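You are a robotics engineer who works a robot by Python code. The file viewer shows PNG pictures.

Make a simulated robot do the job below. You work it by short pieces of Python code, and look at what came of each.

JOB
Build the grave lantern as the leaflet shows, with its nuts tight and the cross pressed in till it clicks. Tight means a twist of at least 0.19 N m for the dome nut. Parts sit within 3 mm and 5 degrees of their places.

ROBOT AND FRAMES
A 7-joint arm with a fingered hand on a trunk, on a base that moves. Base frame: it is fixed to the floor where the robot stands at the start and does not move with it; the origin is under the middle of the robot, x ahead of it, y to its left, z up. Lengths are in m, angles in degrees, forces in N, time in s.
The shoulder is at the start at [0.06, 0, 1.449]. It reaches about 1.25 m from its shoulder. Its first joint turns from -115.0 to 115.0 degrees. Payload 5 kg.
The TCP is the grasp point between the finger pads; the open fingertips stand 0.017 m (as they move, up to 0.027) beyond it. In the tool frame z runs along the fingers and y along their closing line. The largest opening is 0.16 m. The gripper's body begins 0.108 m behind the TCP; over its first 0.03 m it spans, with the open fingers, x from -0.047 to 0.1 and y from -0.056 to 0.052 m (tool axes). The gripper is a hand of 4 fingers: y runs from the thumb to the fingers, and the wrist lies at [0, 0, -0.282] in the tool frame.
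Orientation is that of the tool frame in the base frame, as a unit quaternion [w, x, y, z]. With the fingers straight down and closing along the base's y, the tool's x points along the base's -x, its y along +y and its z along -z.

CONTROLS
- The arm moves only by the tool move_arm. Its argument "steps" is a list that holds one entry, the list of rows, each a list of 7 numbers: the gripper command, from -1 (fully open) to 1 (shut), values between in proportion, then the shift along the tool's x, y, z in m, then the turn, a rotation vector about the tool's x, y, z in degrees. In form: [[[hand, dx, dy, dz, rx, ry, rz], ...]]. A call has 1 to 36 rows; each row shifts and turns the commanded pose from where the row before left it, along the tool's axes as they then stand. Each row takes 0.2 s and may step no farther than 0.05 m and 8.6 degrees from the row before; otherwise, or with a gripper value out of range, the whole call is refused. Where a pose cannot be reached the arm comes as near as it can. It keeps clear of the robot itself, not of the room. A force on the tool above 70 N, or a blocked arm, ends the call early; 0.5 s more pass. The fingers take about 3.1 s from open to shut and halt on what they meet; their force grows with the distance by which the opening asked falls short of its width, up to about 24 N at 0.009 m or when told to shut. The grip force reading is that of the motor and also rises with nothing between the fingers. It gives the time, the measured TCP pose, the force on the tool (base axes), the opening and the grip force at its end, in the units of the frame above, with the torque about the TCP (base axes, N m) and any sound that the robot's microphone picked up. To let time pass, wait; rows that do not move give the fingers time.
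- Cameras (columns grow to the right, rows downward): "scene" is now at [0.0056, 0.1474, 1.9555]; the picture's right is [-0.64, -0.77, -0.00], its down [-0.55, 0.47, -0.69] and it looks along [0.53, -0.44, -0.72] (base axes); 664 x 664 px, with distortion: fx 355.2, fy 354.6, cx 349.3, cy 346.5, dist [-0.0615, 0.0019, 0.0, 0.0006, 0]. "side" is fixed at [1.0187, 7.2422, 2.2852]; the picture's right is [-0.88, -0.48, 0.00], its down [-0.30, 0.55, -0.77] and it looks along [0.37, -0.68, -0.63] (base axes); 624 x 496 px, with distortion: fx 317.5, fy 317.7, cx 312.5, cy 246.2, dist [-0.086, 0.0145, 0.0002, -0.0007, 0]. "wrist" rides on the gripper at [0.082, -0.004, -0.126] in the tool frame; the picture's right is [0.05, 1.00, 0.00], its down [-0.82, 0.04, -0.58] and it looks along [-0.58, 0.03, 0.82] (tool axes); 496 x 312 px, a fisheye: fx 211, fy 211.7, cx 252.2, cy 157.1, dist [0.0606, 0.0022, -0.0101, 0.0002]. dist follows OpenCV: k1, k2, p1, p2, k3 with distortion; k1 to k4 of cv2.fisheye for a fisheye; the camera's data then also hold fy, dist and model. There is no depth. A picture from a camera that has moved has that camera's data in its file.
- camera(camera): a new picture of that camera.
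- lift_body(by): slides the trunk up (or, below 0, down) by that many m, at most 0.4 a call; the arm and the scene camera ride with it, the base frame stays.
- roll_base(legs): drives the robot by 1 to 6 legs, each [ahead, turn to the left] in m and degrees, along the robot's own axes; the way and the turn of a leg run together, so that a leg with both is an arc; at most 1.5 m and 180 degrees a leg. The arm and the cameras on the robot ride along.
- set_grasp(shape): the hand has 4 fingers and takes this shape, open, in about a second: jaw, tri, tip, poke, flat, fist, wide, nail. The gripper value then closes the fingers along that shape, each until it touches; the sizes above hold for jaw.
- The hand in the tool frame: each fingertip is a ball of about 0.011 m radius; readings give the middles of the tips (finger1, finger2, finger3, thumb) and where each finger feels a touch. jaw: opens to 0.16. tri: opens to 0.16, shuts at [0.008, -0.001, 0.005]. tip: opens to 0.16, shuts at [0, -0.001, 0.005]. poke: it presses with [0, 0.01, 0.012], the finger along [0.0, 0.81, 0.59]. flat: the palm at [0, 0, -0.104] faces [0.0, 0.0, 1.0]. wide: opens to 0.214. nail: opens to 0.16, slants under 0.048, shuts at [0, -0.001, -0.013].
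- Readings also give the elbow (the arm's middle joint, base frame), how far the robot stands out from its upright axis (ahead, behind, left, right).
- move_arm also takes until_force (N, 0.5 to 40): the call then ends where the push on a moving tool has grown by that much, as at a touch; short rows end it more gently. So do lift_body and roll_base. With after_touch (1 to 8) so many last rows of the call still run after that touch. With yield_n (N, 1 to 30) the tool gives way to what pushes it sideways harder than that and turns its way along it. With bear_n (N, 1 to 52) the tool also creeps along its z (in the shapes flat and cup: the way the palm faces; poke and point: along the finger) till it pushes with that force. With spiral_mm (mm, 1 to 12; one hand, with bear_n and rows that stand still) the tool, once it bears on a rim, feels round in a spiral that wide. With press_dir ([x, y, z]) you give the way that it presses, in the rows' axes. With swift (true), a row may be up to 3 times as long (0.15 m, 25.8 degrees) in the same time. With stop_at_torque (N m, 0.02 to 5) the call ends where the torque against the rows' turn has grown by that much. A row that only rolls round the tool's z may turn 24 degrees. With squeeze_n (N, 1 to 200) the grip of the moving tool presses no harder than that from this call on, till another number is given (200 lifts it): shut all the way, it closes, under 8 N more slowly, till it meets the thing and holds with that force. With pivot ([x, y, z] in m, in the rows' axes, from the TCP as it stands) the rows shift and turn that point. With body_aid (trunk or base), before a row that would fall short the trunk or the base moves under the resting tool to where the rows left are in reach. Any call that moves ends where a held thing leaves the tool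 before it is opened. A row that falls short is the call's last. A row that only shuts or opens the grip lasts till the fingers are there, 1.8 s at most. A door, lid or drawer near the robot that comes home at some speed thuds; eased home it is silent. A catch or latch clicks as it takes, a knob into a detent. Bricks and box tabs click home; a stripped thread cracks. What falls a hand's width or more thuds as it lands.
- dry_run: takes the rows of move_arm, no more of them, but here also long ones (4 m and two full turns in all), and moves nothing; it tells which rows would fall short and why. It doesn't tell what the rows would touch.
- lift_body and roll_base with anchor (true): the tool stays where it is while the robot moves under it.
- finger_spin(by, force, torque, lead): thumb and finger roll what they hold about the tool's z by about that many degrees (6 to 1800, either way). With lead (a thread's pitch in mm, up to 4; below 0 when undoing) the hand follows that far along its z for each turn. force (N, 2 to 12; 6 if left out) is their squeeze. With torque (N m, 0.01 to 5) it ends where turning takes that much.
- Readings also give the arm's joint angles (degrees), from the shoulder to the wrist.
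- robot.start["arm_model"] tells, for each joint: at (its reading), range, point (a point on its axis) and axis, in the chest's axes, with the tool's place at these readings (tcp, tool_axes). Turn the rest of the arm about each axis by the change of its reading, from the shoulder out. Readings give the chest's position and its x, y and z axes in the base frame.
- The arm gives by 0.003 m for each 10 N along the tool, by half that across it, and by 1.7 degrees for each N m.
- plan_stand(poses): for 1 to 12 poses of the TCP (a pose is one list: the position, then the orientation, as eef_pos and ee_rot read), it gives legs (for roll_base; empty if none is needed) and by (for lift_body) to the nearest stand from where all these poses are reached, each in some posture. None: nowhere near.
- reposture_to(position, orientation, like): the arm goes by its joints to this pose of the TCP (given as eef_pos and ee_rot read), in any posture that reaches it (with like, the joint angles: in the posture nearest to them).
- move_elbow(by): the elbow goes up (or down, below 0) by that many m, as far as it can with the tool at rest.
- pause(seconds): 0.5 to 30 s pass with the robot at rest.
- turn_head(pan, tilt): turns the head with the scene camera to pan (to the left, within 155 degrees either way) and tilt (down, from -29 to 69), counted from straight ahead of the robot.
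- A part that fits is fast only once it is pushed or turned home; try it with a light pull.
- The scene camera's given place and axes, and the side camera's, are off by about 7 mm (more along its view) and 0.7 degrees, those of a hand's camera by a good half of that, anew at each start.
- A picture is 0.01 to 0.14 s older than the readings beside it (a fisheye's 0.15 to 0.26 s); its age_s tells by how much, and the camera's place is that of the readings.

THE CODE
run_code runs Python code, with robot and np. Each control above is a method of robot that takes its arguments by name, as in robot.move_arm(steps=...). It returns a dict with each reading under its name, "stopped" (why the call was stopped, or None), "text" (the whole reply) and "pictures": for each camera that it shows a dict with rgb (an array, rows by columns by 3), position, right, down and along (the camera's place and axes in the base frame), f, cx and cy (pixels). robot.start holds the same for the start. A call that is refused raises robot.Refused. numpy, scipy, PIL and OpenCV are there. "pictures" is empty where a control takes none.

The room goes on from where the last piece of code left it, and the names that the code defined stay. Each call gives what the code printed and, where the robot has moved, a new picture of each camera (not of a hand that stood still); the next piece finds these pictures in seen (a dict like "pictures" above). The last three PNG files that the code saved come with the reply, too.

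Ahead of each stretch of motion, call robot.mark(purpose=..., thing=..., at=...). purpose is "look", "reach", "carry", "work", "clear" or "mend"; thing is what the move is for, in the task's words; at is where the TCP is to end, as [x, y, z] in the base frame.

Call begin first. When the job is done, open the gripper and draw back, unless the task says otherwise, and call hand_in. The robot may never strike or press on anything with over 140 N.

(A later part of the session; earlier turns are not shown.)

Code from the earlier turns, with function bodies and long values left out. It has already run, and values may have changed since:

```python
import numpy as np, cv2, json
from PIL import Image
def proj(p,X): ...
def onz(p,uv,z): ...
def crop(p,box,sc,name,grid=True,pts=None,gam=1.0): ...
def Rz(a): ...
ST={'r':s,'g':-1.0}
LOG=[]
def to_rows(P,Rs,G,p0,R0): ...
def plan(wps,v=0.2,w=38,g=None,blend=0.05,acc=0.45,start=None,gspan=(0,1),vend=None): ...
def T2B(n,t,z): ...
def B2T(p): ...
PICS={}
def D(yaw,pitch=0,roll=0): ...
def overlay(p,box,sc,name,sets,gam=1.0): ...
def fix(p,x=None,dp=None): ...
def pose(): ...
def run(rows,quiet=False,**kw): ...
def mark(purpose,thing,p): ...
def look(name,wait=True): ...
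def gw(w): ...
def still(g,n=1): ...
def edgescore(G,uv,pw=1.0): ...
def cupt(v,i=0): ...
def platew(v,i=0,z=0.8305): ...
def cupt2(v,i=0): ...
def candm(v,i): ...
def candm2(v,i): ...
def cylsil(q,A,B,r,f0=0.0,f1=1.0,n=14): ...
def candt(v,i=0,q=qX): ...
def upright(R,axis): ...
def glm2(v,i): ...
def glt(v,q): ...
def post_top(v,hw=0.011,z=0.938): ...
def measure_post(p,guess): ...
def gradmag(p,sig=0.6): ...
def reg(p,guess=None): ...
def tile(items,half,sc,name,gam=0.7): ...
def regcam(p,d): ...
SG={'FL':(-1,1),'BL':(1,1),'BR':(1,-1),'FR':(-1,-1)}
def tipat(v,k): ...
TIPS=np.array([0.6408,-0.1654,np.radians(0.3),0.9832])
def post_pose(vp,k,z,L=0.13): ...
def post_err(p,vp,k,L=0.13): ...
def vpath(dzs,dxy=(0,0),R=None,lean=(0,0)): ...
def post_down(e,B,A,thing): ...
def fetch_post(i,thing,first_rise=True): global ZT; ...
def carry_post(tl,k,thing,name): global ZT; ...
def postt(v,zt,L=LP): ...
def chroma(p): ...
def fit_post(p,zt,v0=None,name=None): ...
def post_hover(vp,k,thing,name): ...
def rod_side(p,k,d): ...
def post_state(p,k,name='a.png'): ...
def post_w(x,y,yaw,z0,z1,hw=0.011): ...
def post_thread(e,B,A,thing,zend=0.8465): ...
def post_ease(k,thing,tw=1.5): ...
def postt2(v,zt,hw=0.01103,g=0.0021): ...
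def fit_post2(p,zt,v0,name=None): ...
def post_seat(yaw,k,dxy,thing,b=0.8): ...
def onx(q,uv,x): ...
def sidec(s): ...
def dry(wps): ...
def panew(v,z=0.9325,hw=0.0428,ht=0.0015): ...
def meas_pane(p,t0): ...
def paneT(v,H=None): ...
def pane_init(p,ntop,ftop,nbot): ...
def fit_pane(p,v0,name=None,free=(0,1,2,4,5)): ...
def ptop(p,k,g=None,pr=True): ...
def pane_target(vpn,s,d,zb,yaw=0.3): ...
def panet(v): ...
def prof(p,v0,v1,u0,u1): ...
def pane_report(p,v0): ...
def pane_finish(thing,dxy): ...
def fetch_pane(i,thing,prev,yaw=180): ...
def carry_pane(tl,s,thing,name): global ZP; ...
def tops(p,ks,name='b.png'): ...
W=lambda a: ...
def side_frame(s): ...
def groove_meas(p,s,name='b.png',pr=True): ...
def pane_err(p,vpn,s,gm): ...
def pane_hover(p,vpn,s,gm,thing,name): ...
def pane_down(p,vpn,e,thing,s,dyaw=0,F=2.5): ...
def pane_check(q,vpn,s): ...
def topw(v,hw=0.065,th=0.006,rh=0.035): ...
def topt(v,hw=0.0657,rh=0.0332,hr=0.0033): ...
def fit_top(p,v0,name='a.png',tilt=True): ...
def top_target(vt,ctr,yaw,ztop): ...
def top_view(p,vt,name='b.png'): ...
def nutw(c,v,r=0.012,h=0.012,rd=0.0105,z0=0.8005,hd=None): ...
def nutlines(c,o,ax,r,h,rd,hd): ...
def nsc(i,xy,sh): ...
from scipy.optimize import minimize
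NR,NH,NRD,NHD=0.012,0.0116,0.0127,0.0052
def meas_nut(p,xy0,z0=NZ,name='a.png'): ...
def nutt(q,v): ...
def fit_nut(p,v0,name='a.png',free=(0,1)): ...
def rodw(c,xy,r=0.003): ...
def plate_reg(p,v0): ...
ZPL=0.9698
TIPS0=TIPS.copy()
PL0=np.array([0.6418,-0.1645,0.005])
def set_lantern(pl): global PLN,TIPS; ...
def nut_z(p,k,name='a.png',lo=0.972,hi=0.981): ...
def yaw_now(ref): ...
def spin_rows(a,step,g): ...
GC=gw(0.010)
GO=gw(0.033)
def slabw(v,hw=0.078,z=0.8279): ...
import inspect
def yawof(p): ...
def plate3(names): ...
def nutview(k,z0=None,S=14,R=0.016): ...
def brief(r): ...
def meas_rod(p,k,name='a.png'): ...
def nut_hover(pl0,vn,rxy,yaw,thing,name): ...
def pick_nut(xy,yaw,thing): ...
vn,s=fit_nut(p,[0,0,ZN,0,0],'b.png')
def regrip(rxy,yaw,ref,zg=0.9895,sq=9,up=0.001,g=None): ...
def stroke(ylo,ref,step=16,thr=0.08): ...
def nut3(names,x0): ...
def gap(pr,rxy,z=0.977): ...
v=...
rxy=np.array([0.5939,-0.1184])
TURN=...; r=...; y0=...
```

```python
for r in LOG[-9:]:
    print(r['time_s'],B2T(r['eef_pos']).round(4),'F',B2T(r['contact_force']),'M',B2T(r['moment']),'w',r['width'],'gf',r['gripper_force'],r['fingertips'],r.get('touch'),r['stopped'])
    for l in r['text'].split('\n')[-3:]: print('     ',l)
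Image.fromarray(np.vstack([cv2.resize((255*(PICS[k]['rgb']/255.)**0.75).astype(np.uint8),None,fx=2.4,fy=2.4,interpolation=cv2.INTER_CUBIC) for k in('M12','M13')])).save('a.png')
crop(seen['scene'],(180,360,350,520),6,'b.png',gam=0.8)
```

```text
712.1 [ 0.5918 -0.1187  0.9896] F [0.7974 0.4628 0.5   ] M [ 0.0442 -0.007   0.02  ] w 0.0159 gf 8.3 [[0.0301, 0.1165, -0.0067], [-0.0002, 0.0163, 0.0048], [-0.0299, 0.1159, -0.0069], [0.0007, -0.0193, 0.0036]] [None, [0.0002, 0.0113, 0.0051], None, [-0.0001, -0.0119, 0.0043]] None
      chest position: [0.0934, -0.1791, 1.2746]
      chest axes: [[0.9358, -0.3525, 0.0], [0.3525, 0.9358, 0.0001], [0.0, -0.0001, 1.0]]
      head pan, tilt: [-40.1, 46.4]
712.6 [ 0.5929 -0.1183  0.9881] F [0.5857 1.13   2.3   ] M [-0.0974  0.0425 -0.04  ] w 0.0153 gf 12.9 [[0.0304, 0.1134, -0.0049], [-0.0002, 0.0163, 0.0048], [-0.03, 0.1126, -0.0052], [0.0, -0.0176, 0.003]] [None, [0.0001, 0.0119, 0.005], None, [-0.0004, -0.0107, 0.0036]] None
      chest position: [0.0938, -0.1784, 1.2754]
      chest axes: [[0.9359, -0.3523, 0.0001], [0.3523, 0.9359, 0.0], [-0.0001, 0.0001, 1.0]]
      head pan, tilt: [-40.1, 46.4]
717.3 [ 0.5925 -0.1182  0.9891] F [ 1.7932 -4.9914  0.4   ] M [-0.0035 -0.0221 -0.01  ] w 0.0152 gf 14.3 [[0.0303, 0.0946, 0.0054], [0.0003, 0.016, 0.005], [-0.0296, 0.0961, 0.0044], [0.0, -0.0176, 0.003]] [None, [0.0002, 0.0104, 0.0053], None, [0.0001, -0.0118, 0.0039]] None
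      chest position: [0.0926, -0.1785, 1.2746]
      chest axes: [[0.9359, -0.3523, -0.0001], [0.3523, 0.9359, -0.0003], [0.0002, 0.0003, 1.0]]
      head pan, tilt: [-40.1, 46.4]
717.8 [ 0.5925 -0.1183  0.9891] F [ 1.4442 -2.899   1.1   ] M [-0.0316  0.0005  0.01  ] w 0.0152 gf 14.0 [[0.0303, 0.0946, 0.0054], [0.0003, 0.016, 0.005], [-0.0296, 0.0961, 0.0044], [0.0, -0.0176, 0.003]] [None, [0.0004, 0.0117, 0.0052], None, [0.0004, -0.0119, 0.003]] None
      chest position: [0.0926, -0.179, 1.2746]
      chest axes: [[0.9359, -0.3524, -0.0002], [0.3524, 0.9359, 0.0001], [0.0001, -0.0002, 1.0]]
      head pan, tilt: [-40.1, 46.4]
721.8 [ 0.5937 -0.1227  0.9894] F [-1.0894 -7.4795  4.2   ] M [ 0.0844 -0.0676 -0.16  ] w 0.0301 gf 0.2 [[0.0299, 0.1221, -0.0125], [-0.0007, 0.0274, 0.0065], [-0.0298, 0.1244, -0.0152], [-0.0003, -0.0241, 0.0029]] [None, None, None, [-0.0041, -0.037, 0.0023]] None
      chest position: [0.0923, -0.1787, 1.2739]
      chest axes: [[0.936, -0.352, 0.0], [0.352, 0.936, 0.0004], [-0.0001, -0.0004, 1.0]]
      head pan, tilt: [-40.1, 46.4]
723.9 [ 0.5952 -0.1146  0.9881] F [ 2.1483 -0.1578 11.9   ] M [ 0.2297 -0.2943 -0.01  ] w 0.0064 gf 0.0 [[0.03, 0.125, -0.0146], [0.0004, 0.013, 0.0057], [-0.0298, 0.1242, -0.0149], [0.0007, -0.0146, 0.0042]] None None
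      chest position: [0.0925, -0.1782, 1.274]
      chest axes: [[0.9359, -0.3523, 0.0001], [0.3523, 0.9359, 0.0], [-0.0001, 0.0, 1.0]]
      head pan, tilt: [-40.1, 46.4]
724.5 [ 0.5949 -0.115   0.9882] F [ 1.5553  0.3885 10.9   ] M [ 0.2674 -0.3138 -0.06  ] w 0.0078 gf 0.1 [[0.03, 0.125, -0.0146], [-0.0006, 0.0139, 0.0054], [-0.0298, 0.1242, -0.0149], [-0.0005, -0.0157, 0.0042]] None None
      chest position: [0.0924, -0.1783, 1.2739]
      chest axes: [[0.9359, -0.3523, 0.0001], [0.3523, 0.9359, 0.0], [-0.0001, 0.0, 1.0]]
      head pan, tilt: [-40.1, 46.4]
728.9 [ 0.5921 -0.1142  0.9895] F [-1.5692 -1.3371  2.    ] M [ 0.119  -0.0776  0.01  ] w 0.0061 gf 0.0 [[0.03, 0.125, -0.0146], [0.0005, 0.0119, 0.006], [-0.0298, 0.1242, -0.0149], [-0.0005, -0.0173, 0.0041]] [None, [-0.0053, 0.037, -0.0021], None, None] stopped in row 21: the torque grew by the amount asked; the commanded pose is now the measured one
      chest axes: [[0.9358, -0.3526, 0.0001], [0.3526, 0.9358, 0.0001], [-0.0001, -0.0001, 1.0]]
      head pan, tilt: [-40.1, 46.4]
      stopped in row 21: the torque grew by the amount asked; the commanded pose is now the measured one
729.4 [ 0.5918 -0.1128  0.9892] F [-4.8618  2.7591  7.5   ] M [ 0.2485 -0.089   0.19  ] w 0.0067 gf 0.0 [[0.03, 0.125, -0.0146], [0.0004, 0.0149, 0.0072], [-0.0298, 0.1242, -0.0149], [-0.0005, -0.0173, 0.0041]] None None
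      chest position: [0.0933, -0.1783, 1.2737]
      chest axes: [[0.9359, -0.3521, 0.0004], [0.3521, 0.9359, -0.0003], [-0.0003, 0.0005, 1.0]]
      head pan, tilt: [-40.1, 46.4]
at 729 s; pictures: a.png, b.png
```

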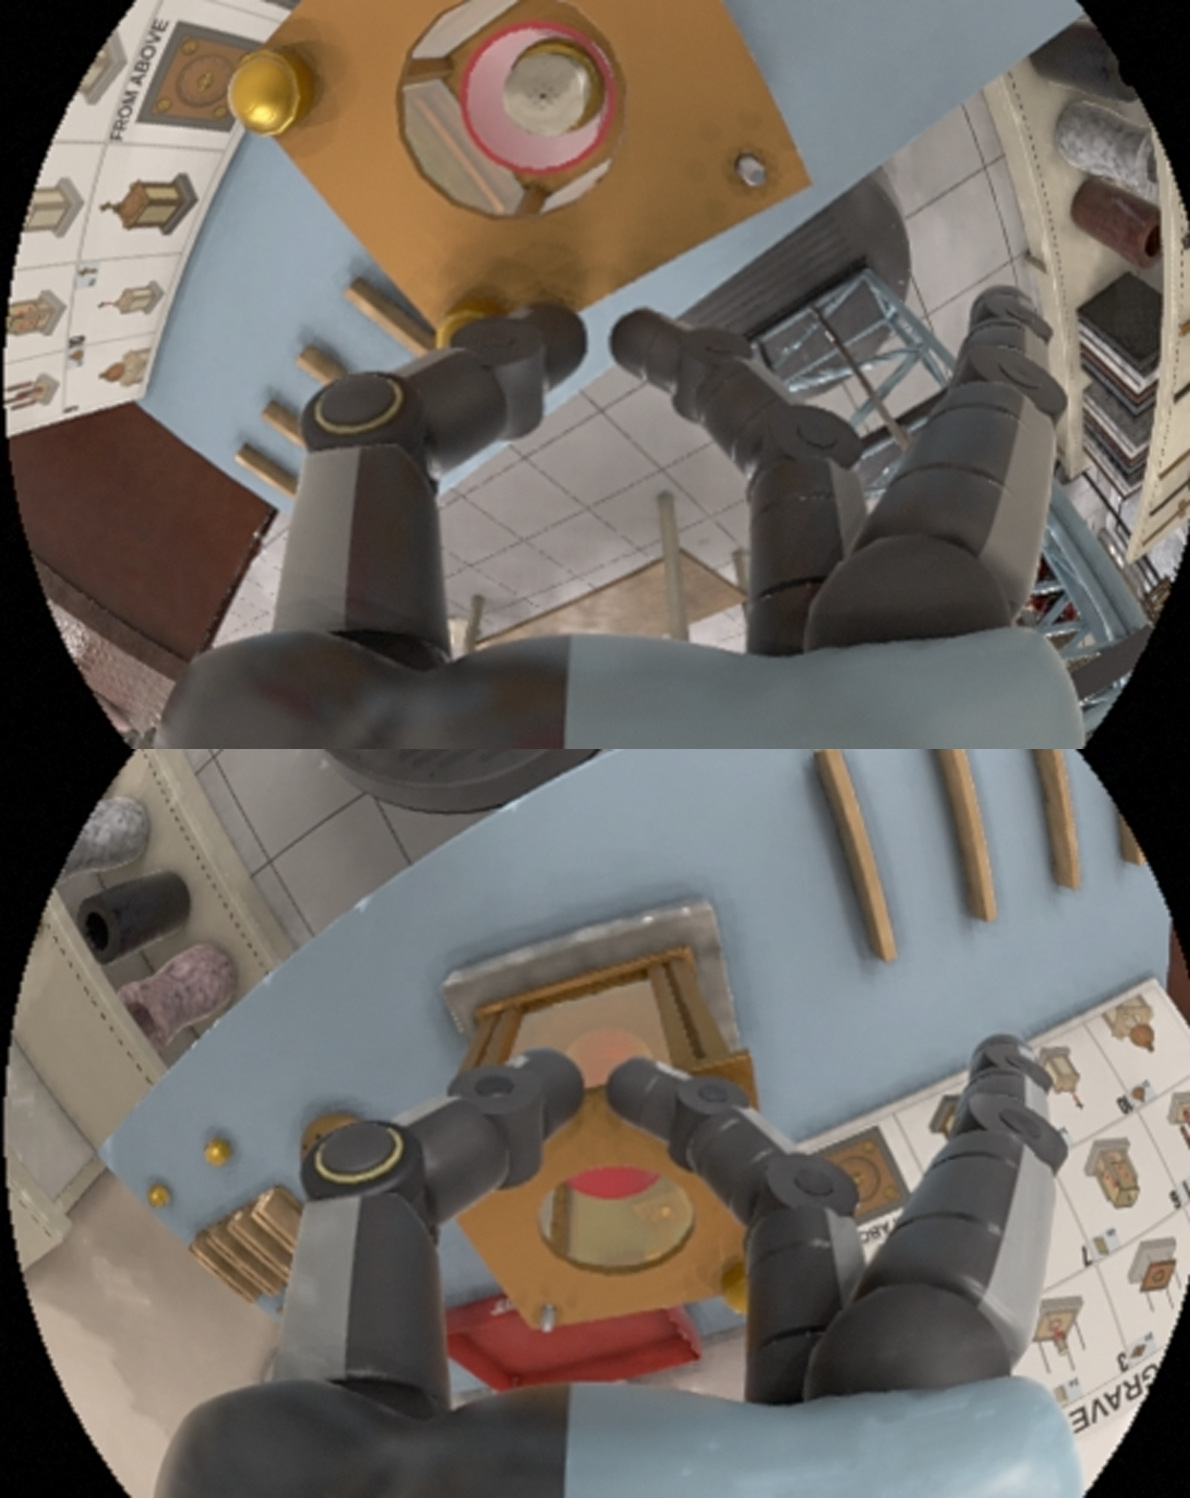

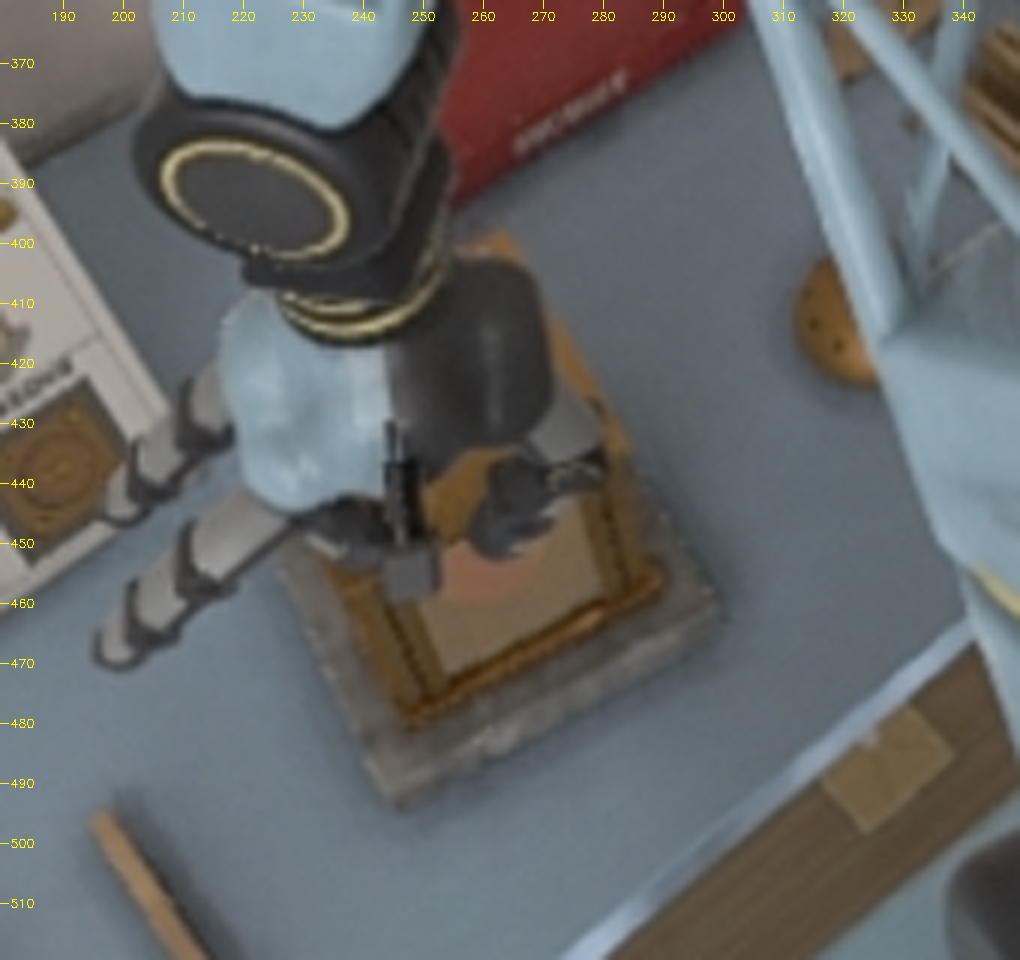

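```python
p0,R0=pose(); mark('mend','lantern',p0+[0,0,0.04])
r=run(plan([(p0+[0,0,0.04],R0)],v=0.06,acc=0.15,g=GO,gspan=(0.55,1)))
p=look('M14'); c=fix(p)
def plate_search(p,ctr,rn=0.05,ra=(-0.7,0.3)):
    c=fix(p); G=gradmag(chroma(c)); Gb=cv2.GaussianBlur(G,(0,0),1.5); res=[]
    for a in np.arange(ra[0],ra[1],0.05):
        for dn in np.arange(-rn,rn,0.004):
            for dt in np.arange(-rn,rn,0.004):
                P=np.vstack([l[::3] for l in topw([ctr[0]+dn,ctr[1]+dt,a,ZPL],hw=0.0657,rh=0.0332)[:5]])
                uv=proj(c,P).round().astype(int); ok=(uv[:,0]>=0)&(uv[:,0]<496)&(uv[:,1]>=0)&(uv[:,1]<312)
                res.append((np.minimum(Gb[uv[ok,1],uv[ok,0]],np.percentile(Gb[::8,::8],95)).sum()/len(uv),ctr[0]+dn,ctr[1]+dt,a)) if False else None
    return res
crop(p,(130,10,380,260),4,'a.png',gam=0.75)
crop(seen['scene'] if False else robot.camera(camera='scene')['pictures']['scene'],(180,360,350,520),6,'b.png',gam=0.8)
```

```text
t 731.1 ntz [ 0.5922 -0.1127  1.0286] ypr [-29.76   0.06   0.26] F [-0.8 -0.5  0. ] M [ 0.01 -0.01 -0.01] w 0.0287 gf 0.1 q [19.6, 21.5, 29.9, 142.4, -29.9, 21.3, -26.5]
at 732 s; pictures: scene, wrist, side, a.png, b.png
```

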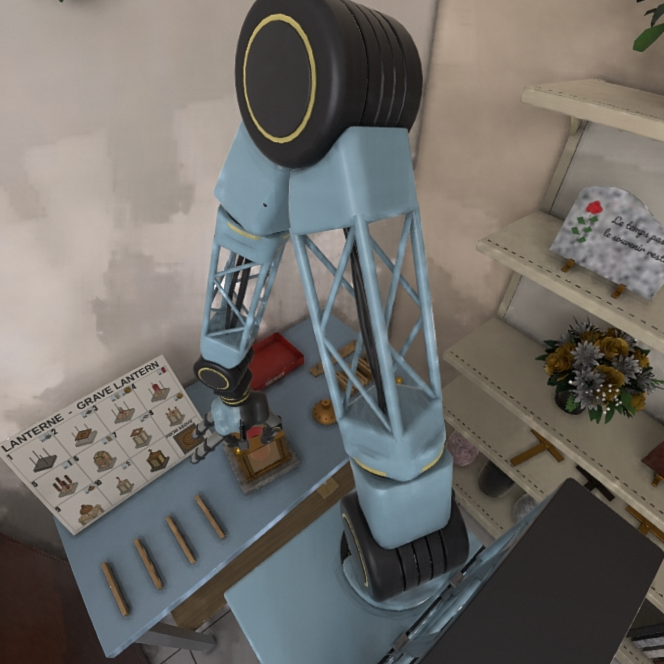

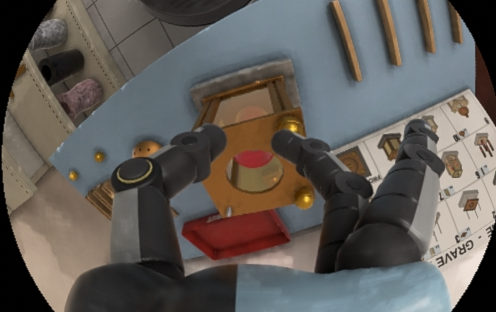

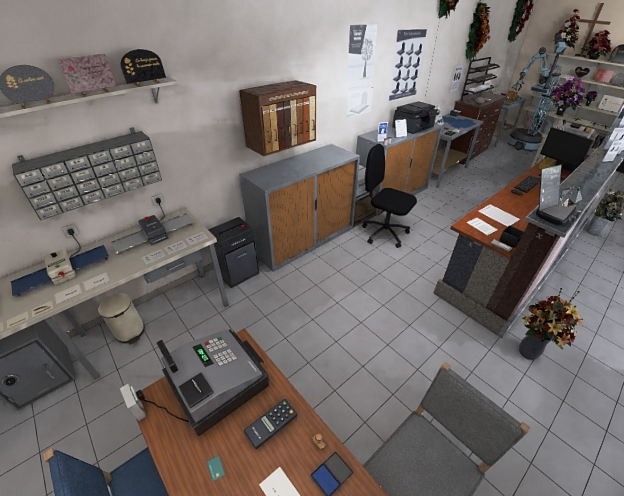

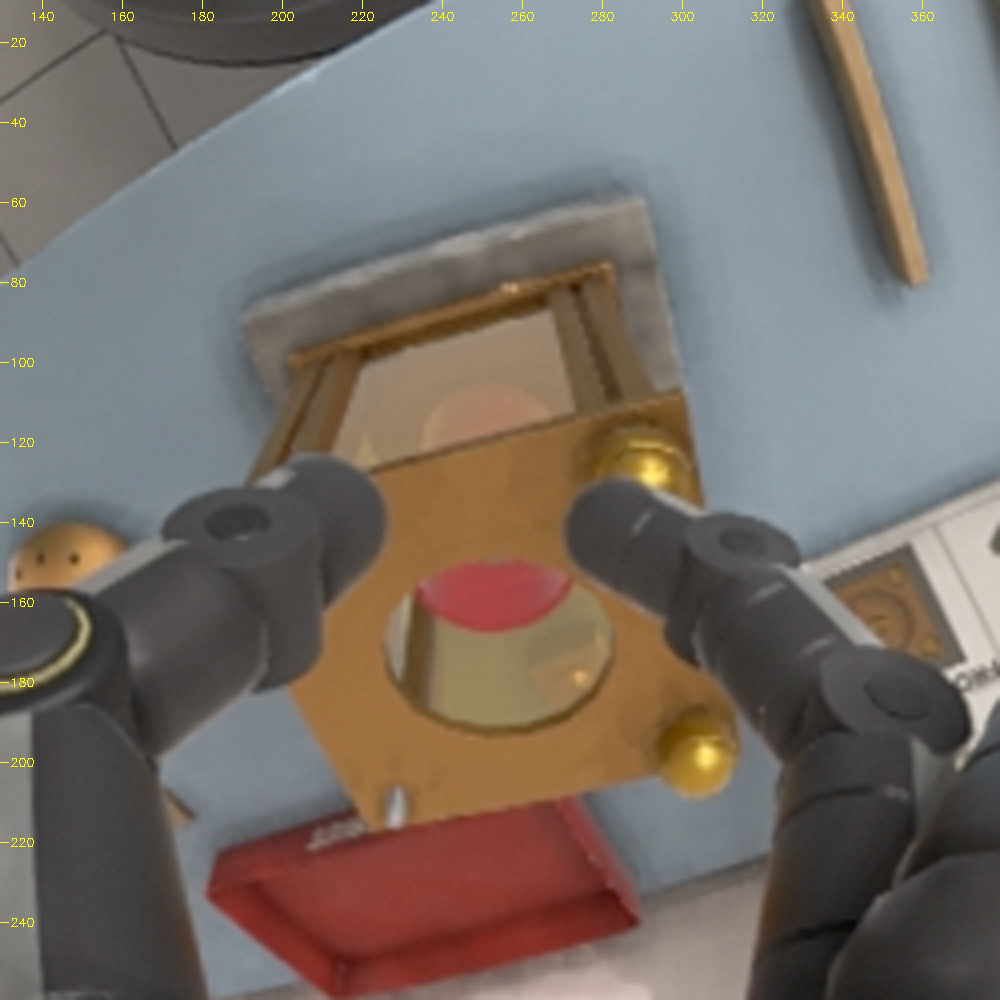

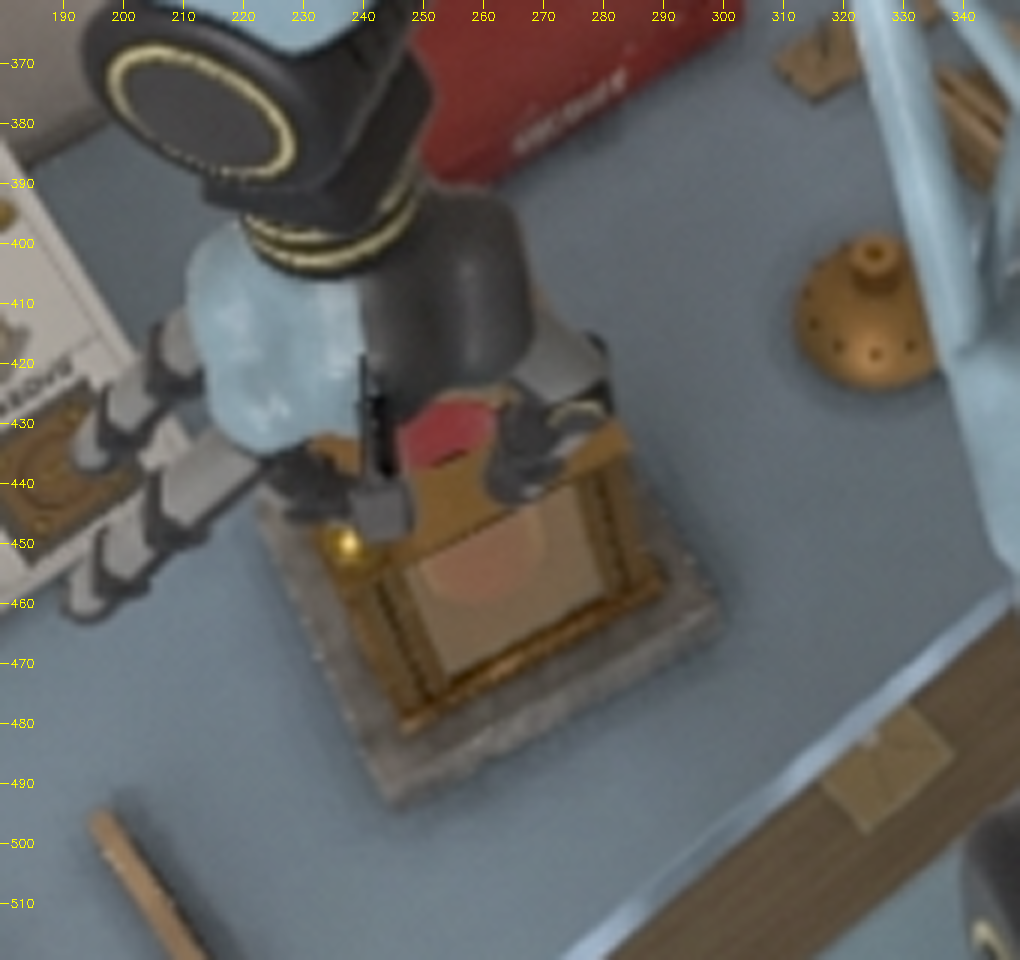

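```python
p=PICS['M14']; c=fix(p)
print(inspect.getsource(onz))
A=B2T(onz(c,[300.5,107.5],ZPL)); Bq=B2T(onz(c,[222.5,217],ZPL)); print(A,Bq,np.linalg.norm(A-Bq))
ctr=(A+Bq)[:2]/2; dvec=(A-Bq)[:2]; a=np.arctan2(dvec[1],dvec[0])-np.radians(135)
v,s=plate_reg(p,[*ctr,a]); print(v,np.degrees(v[2]),s,'orig',PL0,TIPS0,'shift',np.linalg.norm(v[:2]-PL0[:2]))
overlay(p,(180,90,330,230),7,'a.png',[np.vstack([proj(c,l) for l in topw([v[0],v[1],v[2],ZPL],hw=0.0657,rh=0.0332)[:5]])],gam=0.7)
v12,s=plate_reg(PICS['M12'],v+[0,0,0.03]); print('M12',v12,s)
crop(PICS['M12'],(160,0,290,160),6,'b.png',gam=0.7)
```

```text
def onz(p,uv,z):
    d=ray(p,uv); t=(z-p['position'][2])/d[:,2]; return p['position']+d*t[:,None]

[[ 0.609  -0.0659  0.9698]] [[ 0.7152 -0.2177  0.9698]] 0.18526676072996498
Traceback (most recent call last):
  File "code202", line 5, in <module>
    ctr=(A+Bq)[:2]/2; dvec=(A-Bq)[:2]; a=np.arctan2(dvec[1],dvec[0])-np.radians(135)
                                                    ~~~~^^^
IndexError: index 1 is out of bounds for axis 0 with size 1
at 732 s; pictures: none, as the robot has not moved
```

```python
A=A[0];Bq=Bq[0]
ctr=(A+Bq)[:2]/2; dvec=(A-Bq)[:2]; a=np.arctan2(dvec[1],dvec[0])-np.radians(135)
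v,s=plate_reg(p,[*ctr,a]); print(v,np.degrees(v[2]),s,'orig',PL0,TIPS0,'shift',np.linalg.norm(v[:2]-PL0[:2]))
overlay(p,(180,90,330,230),7,'a.png',[np.vstack([proj(c,l) for l in topw([v[0],v[1],v[2],ZPL],hw=0.0657,rh=0.0332)[:5]])],gam=0.7)
v12,s=plate_reg(PICS['M12'],v+[0,0,0.0]); print('M12',v12,s)
c12=fix(PICS['M12'])
overlay(PICS['M12'],(90,0,350,170),4,'b.png',[np.vstack([proj(c12,l) for l in topw([*v12,ZPL],hw=0.0657,rh=0.0332)[:5]])],gam=0.7)
```

```text
[ 0.6627 -0.1419 -0.178 ] -10.197674712491297 0.34530188305579845 orig [ 0.6418 -0.1645  0.005 ] [ 0.6408 -0.1654  0.0052  0.9832] shift 0.03077777719324199
M12 [ 0.6624 -0.1416 -0.1689] 0.4142289106322769
at 732 s; pictures: a.png, b.png
```

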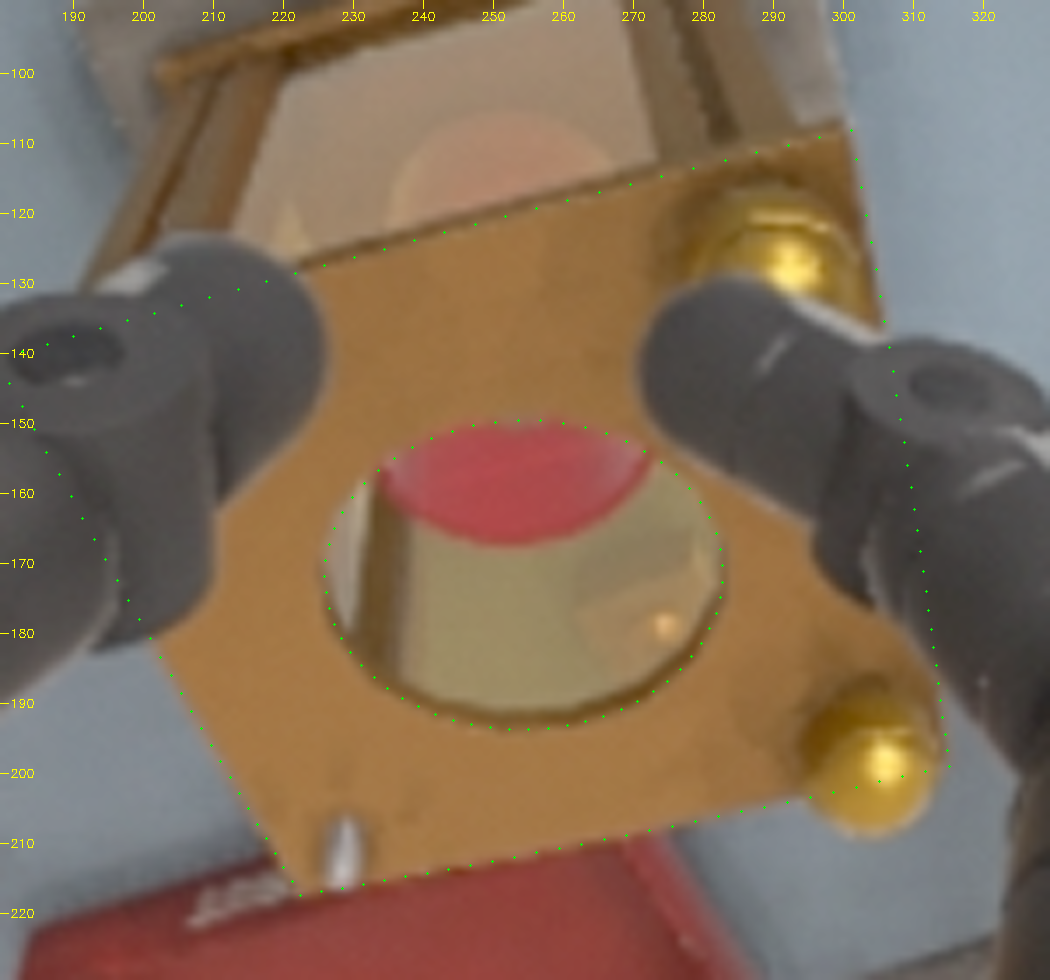

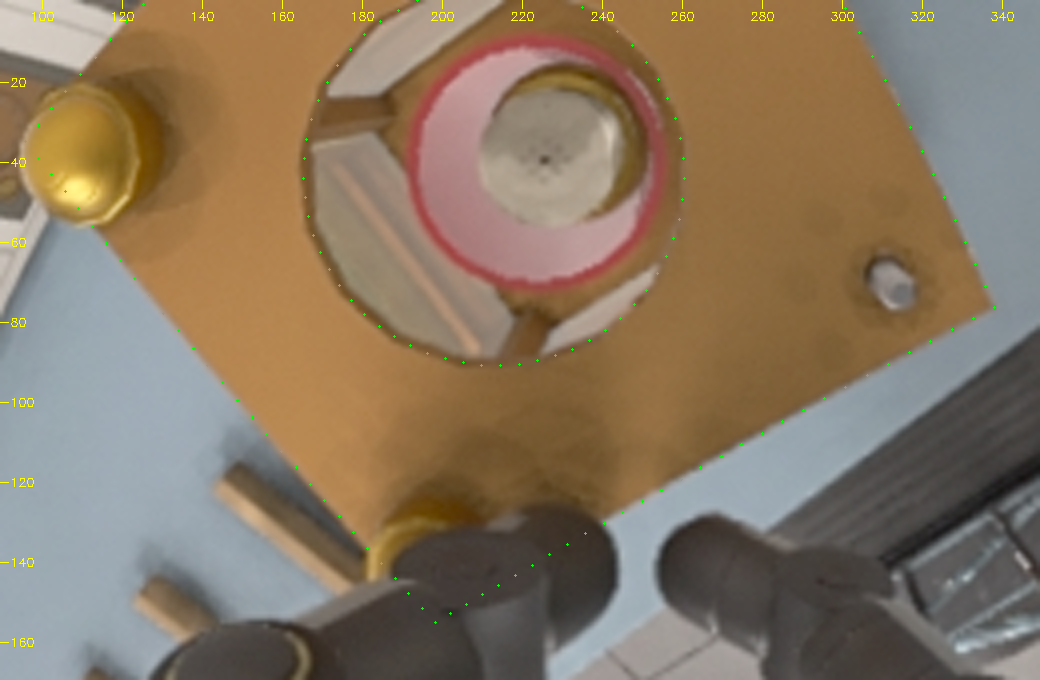

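```python
set_lantern((v+v12)/2); print(PLN,TIPS)
def corner(pl,k): return np.array(pl[:2])+(Rz(np.degrees(pl[2]))@[.0497*SG[k][0],.0497*SG[k][1],0])[:2]
def nut_xy(p,xy0,z0,name='a.png'):
    c=fix(p); G2=gradmag(chroma(c)); G=gradmag(c)
    def sc_(xy):
        L=nutw(c,xy,NR,NH,NRD,z0=z0,hd=NHD); return np.mean([edgescore(G2,proj(c,l),0.7)+edgescore(G,proj(c,l),0.7) for l in (L[0][4:-4],L[4])])
    gs=np.arange(-.002,.0021,.0005); x0=max((np.array(xy0)+[a,b] for a in gs for b in gs),key=sc_)
    so=minimize(lambda u:-sc_(x0+u*0.0003),[0,0],method='Nelder-Mead',options=dict(initial_simplex=[[0,0],[1,0],[0,1]],xatol=.02)); xy=x0+so.x*0.0003
    if name:
        u,v=proj(c,T2B(*xy,z0+0.006))[0].round().astype(int)
        overlay(p,(u-45,v-30,u+45,v+35),10,name,[np.vstack([proj(c,l) for l in nutw(c,xy,NR,NH,NRD,z0=z0,hd=NHD)])],gam=0.7)
    print('nut',xy.round(4),round(-so.fun,3),'tool',((p['tR'].T@(T2B(*xy,z0)-p['tp']))*1e3).round(2)); return xy
rxy=corner(PLN,'FL'); print(rxy)
mark('mend','dome nut 2',T2B(*rxy,0.989))
p0,R0=pose()
r=run(plan([(T2B(0.607,-0.098,1.03),D(400)),(T2B(*rxy,1.026),D(465)),(T2B(*rxy,1.014),D(474))],v=0.1,w=41,blend=[0.03,0.01],g=GO))
p=look('M15'); xy=nut_xy(p,rxy,0.9738); pl,s=plate_reg(p,PLN); print(pl,corner(pl,'FL'))
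```

```text
[ 0.6625 -0.1418 -0.1734] [ 0.6618 -0.1424 -0.1732  0.9832]
[ 0.6222 -0.0842]
t 735.7 ntz [ 0.6223 -0.0835  1.0134] ypr [114.03  -0.08   0.19] F [-0.2  0.4  0.5] M [-0.02 -0.02 -0.01] w 0.0308 gf 0.3 q [40.1, 39.8, 60.4, 138.0, -63.2, 38.9, -136.4]  
nut [ 0.6202 -0.0826] 0.882 tool [-1.4   1.6  39.45]
[ 0.6622 -0.1406 -0.174 ] [ 0.6219 -0.0831]
at 736 s; pictures: scene, wrist, side, a.png
```

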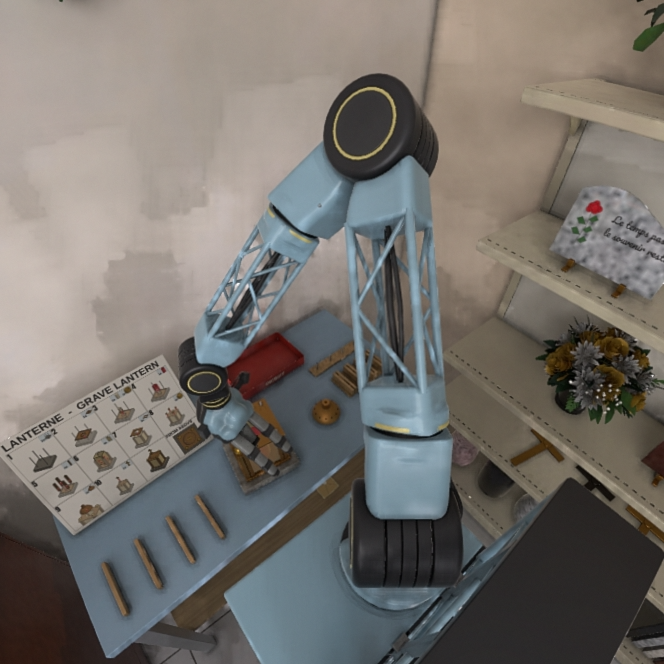

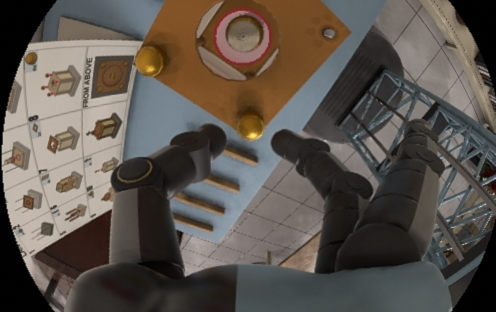

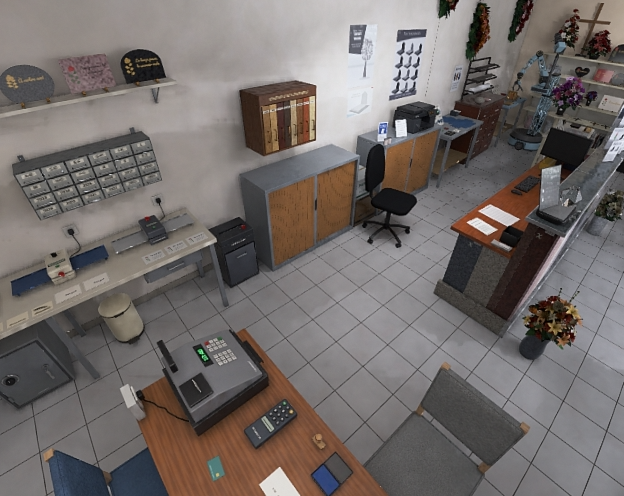

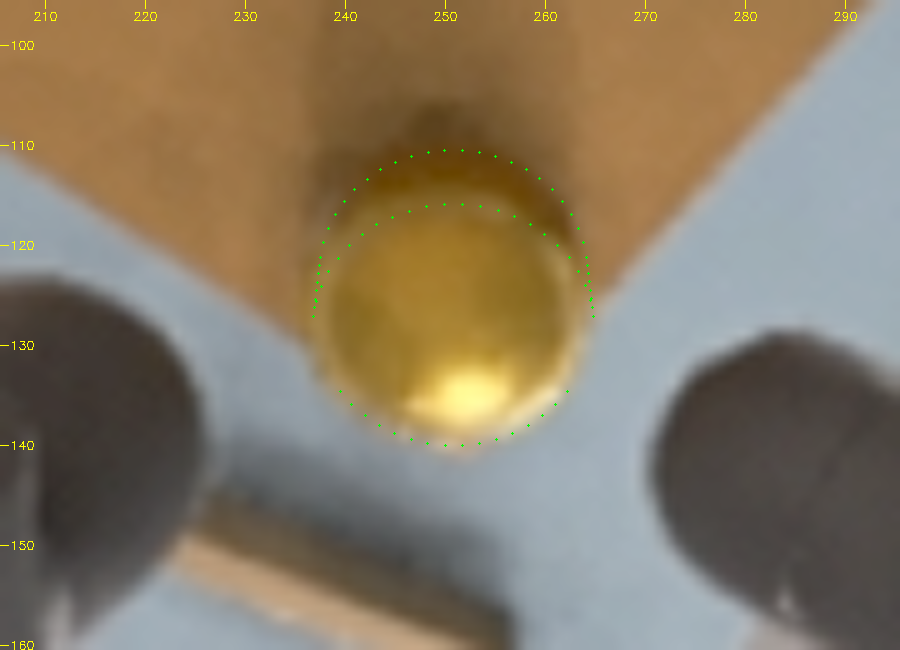

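```python
cs=[fix(PICS[k]) for k in('M14','M15')]; Gs=[(gradmag(chroma(c)),gradmag(c)) for c in cs]
def fitn(x0,sel):
    def sc_(u):
        s=0
        for c,(G2,G),ss in zip(cs,Gs,sel):
            L=nutw(c,u[:2],NR,NH,NRD,z0=u[2],hd=NHD); s+=np.mean([edgescore(G2,proj(c,l),0.7)+edgescore(G,proj(c,l),0.7) for l in [(L[0][4:-4],L[4])[j] for j in ss]])
        return s/2
    best=None
    for z in (-0.003,-0.0015,0,0.0015,0.003):
        u0=np.array(x0)+[0,0,z]
        so=minimize(lambda u:-sc_(u0+u*0.0005),[0,0,0],method='Nelder-Mead',options=dict(initial_simplex=np.vstack([np.zeros(3),np.eye(3)]),xatol=.02))
        if best is None or so.fun<best[0]: best=(so.fun,u0+so.x*0.0005)
    return best[1],-best[0]
u2,s=fitn([0.621,-0.083,0.9745],[(0,),(0,1)]); print('nut2',u2,s)
u1,s=fitn([*corner(pl,'BL'),0.9745],[(0,1),(0,1)]); print('nut1',u1,s,corner(pl,'BL'))
print(plate3(('M14','M15')))
overlay(PICS['M14'],(265,100,325,220),8,'a.png',[np.vstack([proj(cs[0],l) for uu in (u1,u2) for l in nutw(cs[0],uu[:2],NR,NH,NRD,z0=uu[2],hd=NHD)])],gam=0.7)
overlay(PICS['M15'],(125,30,285,150),7,'b.png',[np.vstack([proj(cs[1],l) for uu in (u1,u2) for l in nutw(cs[1],uu[:2],NR,NH,NRD,z0=uu[2],hd=NHD)])],gam=0.7)
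```

```text
nut2 [ 0.6221 -0.0848  0.9789] 0.7287525163999626
nut1 [ 0.7192 -0.1007  0.9752] 0.8048998267591645 [ 0.7198 -0.1003]
(array([ 0.6623, -0.1411, -0.1751,  0.9706]), np.float64(0.4261860478766829))
at 736 s; pictures: a.png, b.png
```

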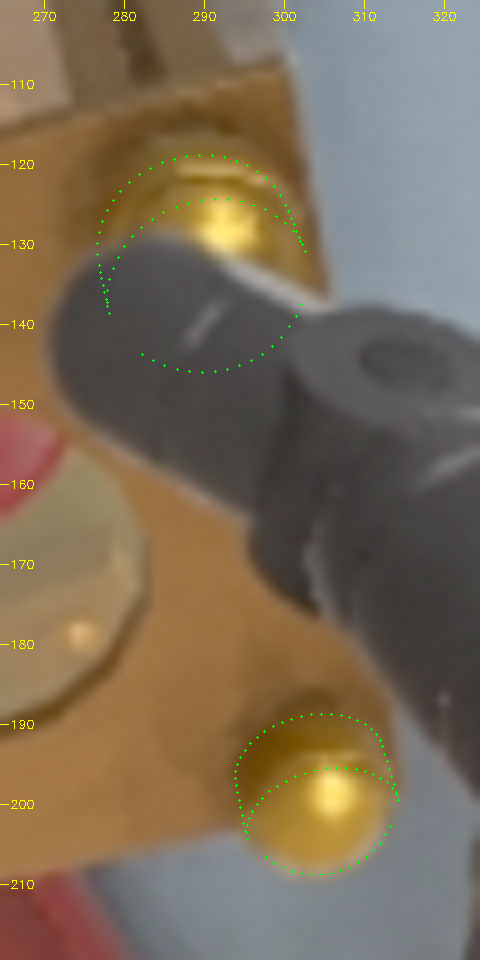

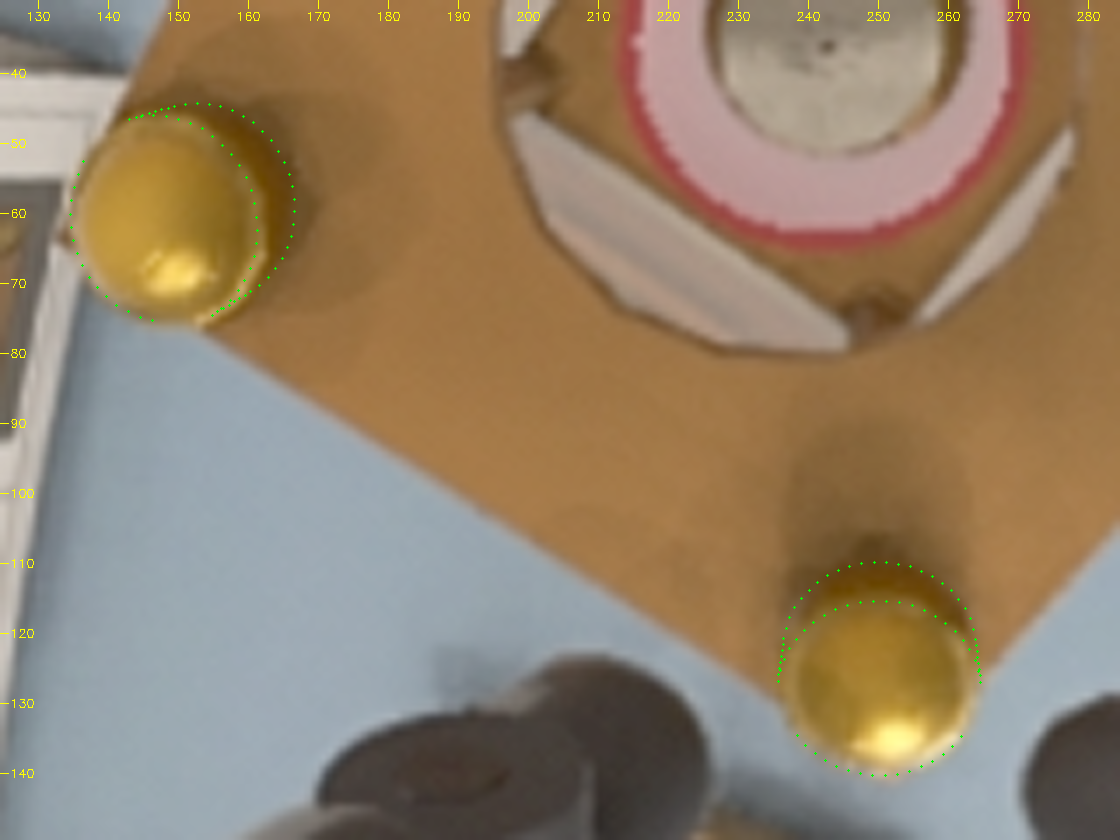

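```python
rxy=np.array([0.6208,-0.0830]); Rt=D(474); pt=T2B(*rxy,0.9896)
run(plan([(pt+[0,0,0.008],Rt),(pt,Rt)],v=0.05,acc=0.12,w=5,blend=0.004,g=gw(0.031)),quiet=True); brief(ST['r'])
mark('work','dome nut 2',pt)
r=run(still(GC),squeeze_n=9,quiet=True); brief(r)
def gripped(r): 
    t=r.get('touch'); return bool(t and t[1] is not None and t[3] is not None and r['gripper_force']>4 and np.linalg.norm(r['contact_force'])<6)
look('M16')
if gripped(ST['r']):
    y0=yaw_now(474); r=stroke(304,474,step=9,thr=0.07); TURN=1432+y0-yaw_now(400); print(TURN)
    p=look('M17'); brief(ST['r']); u,v=gap(('M16','M17'),rxy,0.974)
```

```text
737.7 [ 0.6206 -0.0834  0.9893] yaw 474.1 Ftool [ 0.7 -0.2  0.5] Mz 0.02 gf 0.1 cd 55.1 tch None 
739.0 [ 0.6206 -0.0836  0.989 ] yaw 474.2 Ftool [-0.5 -0.7 -0.5] Mz -0.01 gf 9.9 cd 42.7 tch ([0.0009, 0.0115, 0.0063], [-0.0013, -0.0129, 0.005]) 
743.2 [ 0.6177 -0.0848  0.9904] yaw 358.3 Ftool [ 4.1  1.8 -1. ] Mz 0.06 gf 8.9 cd 41.4 tch ([-0.0035, 0.0126, 0.0057], [-0.0045, -0.0111, 0.0061]) stopped in row 14: the torque grew by the amount asked; the commanded pose is now the measured one
1547.9136457139655
743.7 [ 0.6177 -0.0844  0.9905] yaw 358.6 Ftool [ 5.   2.2 -1.6] Mz 0.04 gf 9.0 cd 41.4 tch ([-0.0029, 0.0118, 0.006], [-0.0043, -0.0109, 0.0061]) 
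('M16', 'M17') [ 0.6218 -0.0835  0.9753] 0.706 plate [ 0.6624 -0.1406 -0.1729  0.9701] gap 5.13
at 744 s; pictures: scene, wrist, side
```

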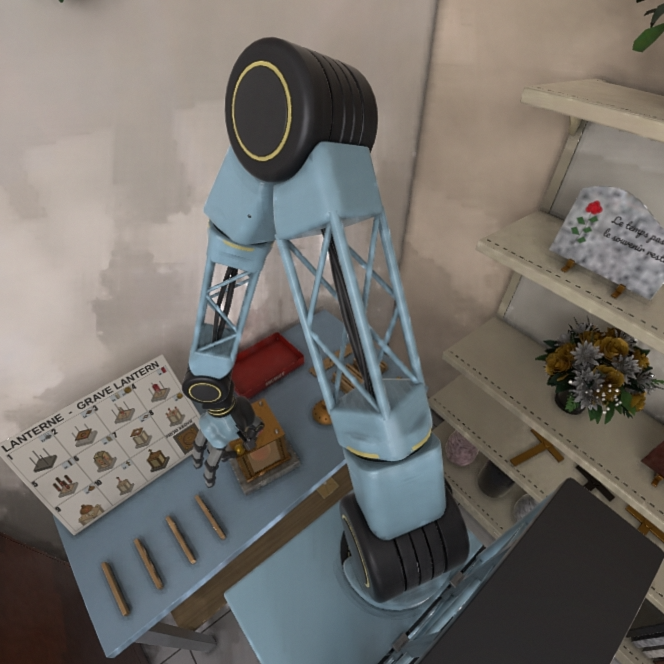

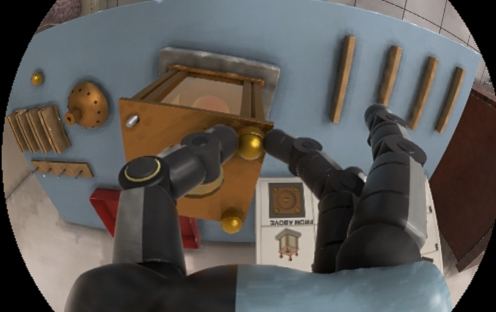

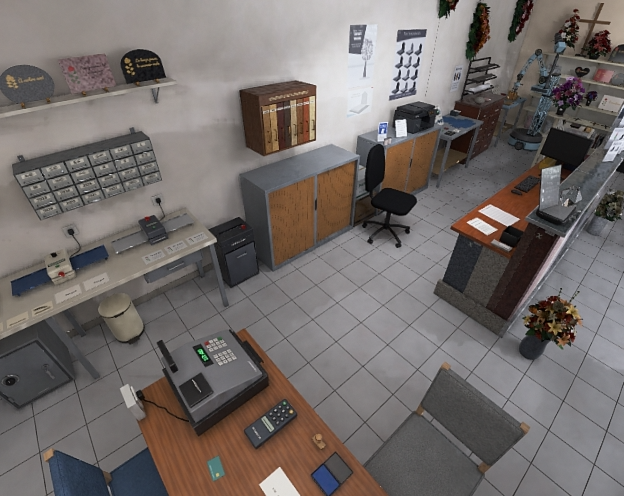

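```python
set_lantern([0.6624,-0.1408,-0.1735]); rxy=np.array([0.6215,-0.0835])
def recentre(rxy,yaw,zg=0.9886,sq=19):
    run(still(gw(0.030)),quiet=True); brief(ST['r']); Rt=D(yaw)
    p0,R0=pose(); run(to_rows([T2B(*rxy,zg+0.0006)],[Rt],[gw(0.030)],p0,R0),quiet=True)
    p0,R0=pose(); r=run(to_rows([T2B(*rxy,zg)],[Rt],[gw(0.027)],p0,R0)+still(gw(0.005)),squeeze_n=sq,quiet=True); brief(r); return r
r=recentre(rxy,358.5)
p=look('M18'); brief(ST['r']); nut_xy(p,rxy,0.9748)
```

```text
746.0 [ 0.6176 -0.0844  0.9905] yaw 358.5 Ftool [-0.4 -0.1 -0.4] Mz 0.02 gf 0.1 cd 53.6 tch None 
748.3 [ 0.6211 -0.0834  0.9885] yaw 358.5 Ftool [ 3.3  3.1 -2. ] Mz 0.02 gf 18.6 cd 34.8 tch ([-0.0015, 0.0125, 0.005], [-0.0014, -0.0127, 0.004]) 
748.8 [ 0.6201 -0.0832  0.9878] yaw 358.4 Ftool [ 2.9  3.1 -1.7] Mz 0.0 gf 19.1 cd 34.8 tch ([-0.0015, 0.0131, 0.0053], [-0.0017, -0.013, 0.0038]) 
nut [ 0.6216 -0.0828] 0.5 tool [-1.58  0.41 13.03]
at 749 s; pictures: scene, wrist, side, a.png
```

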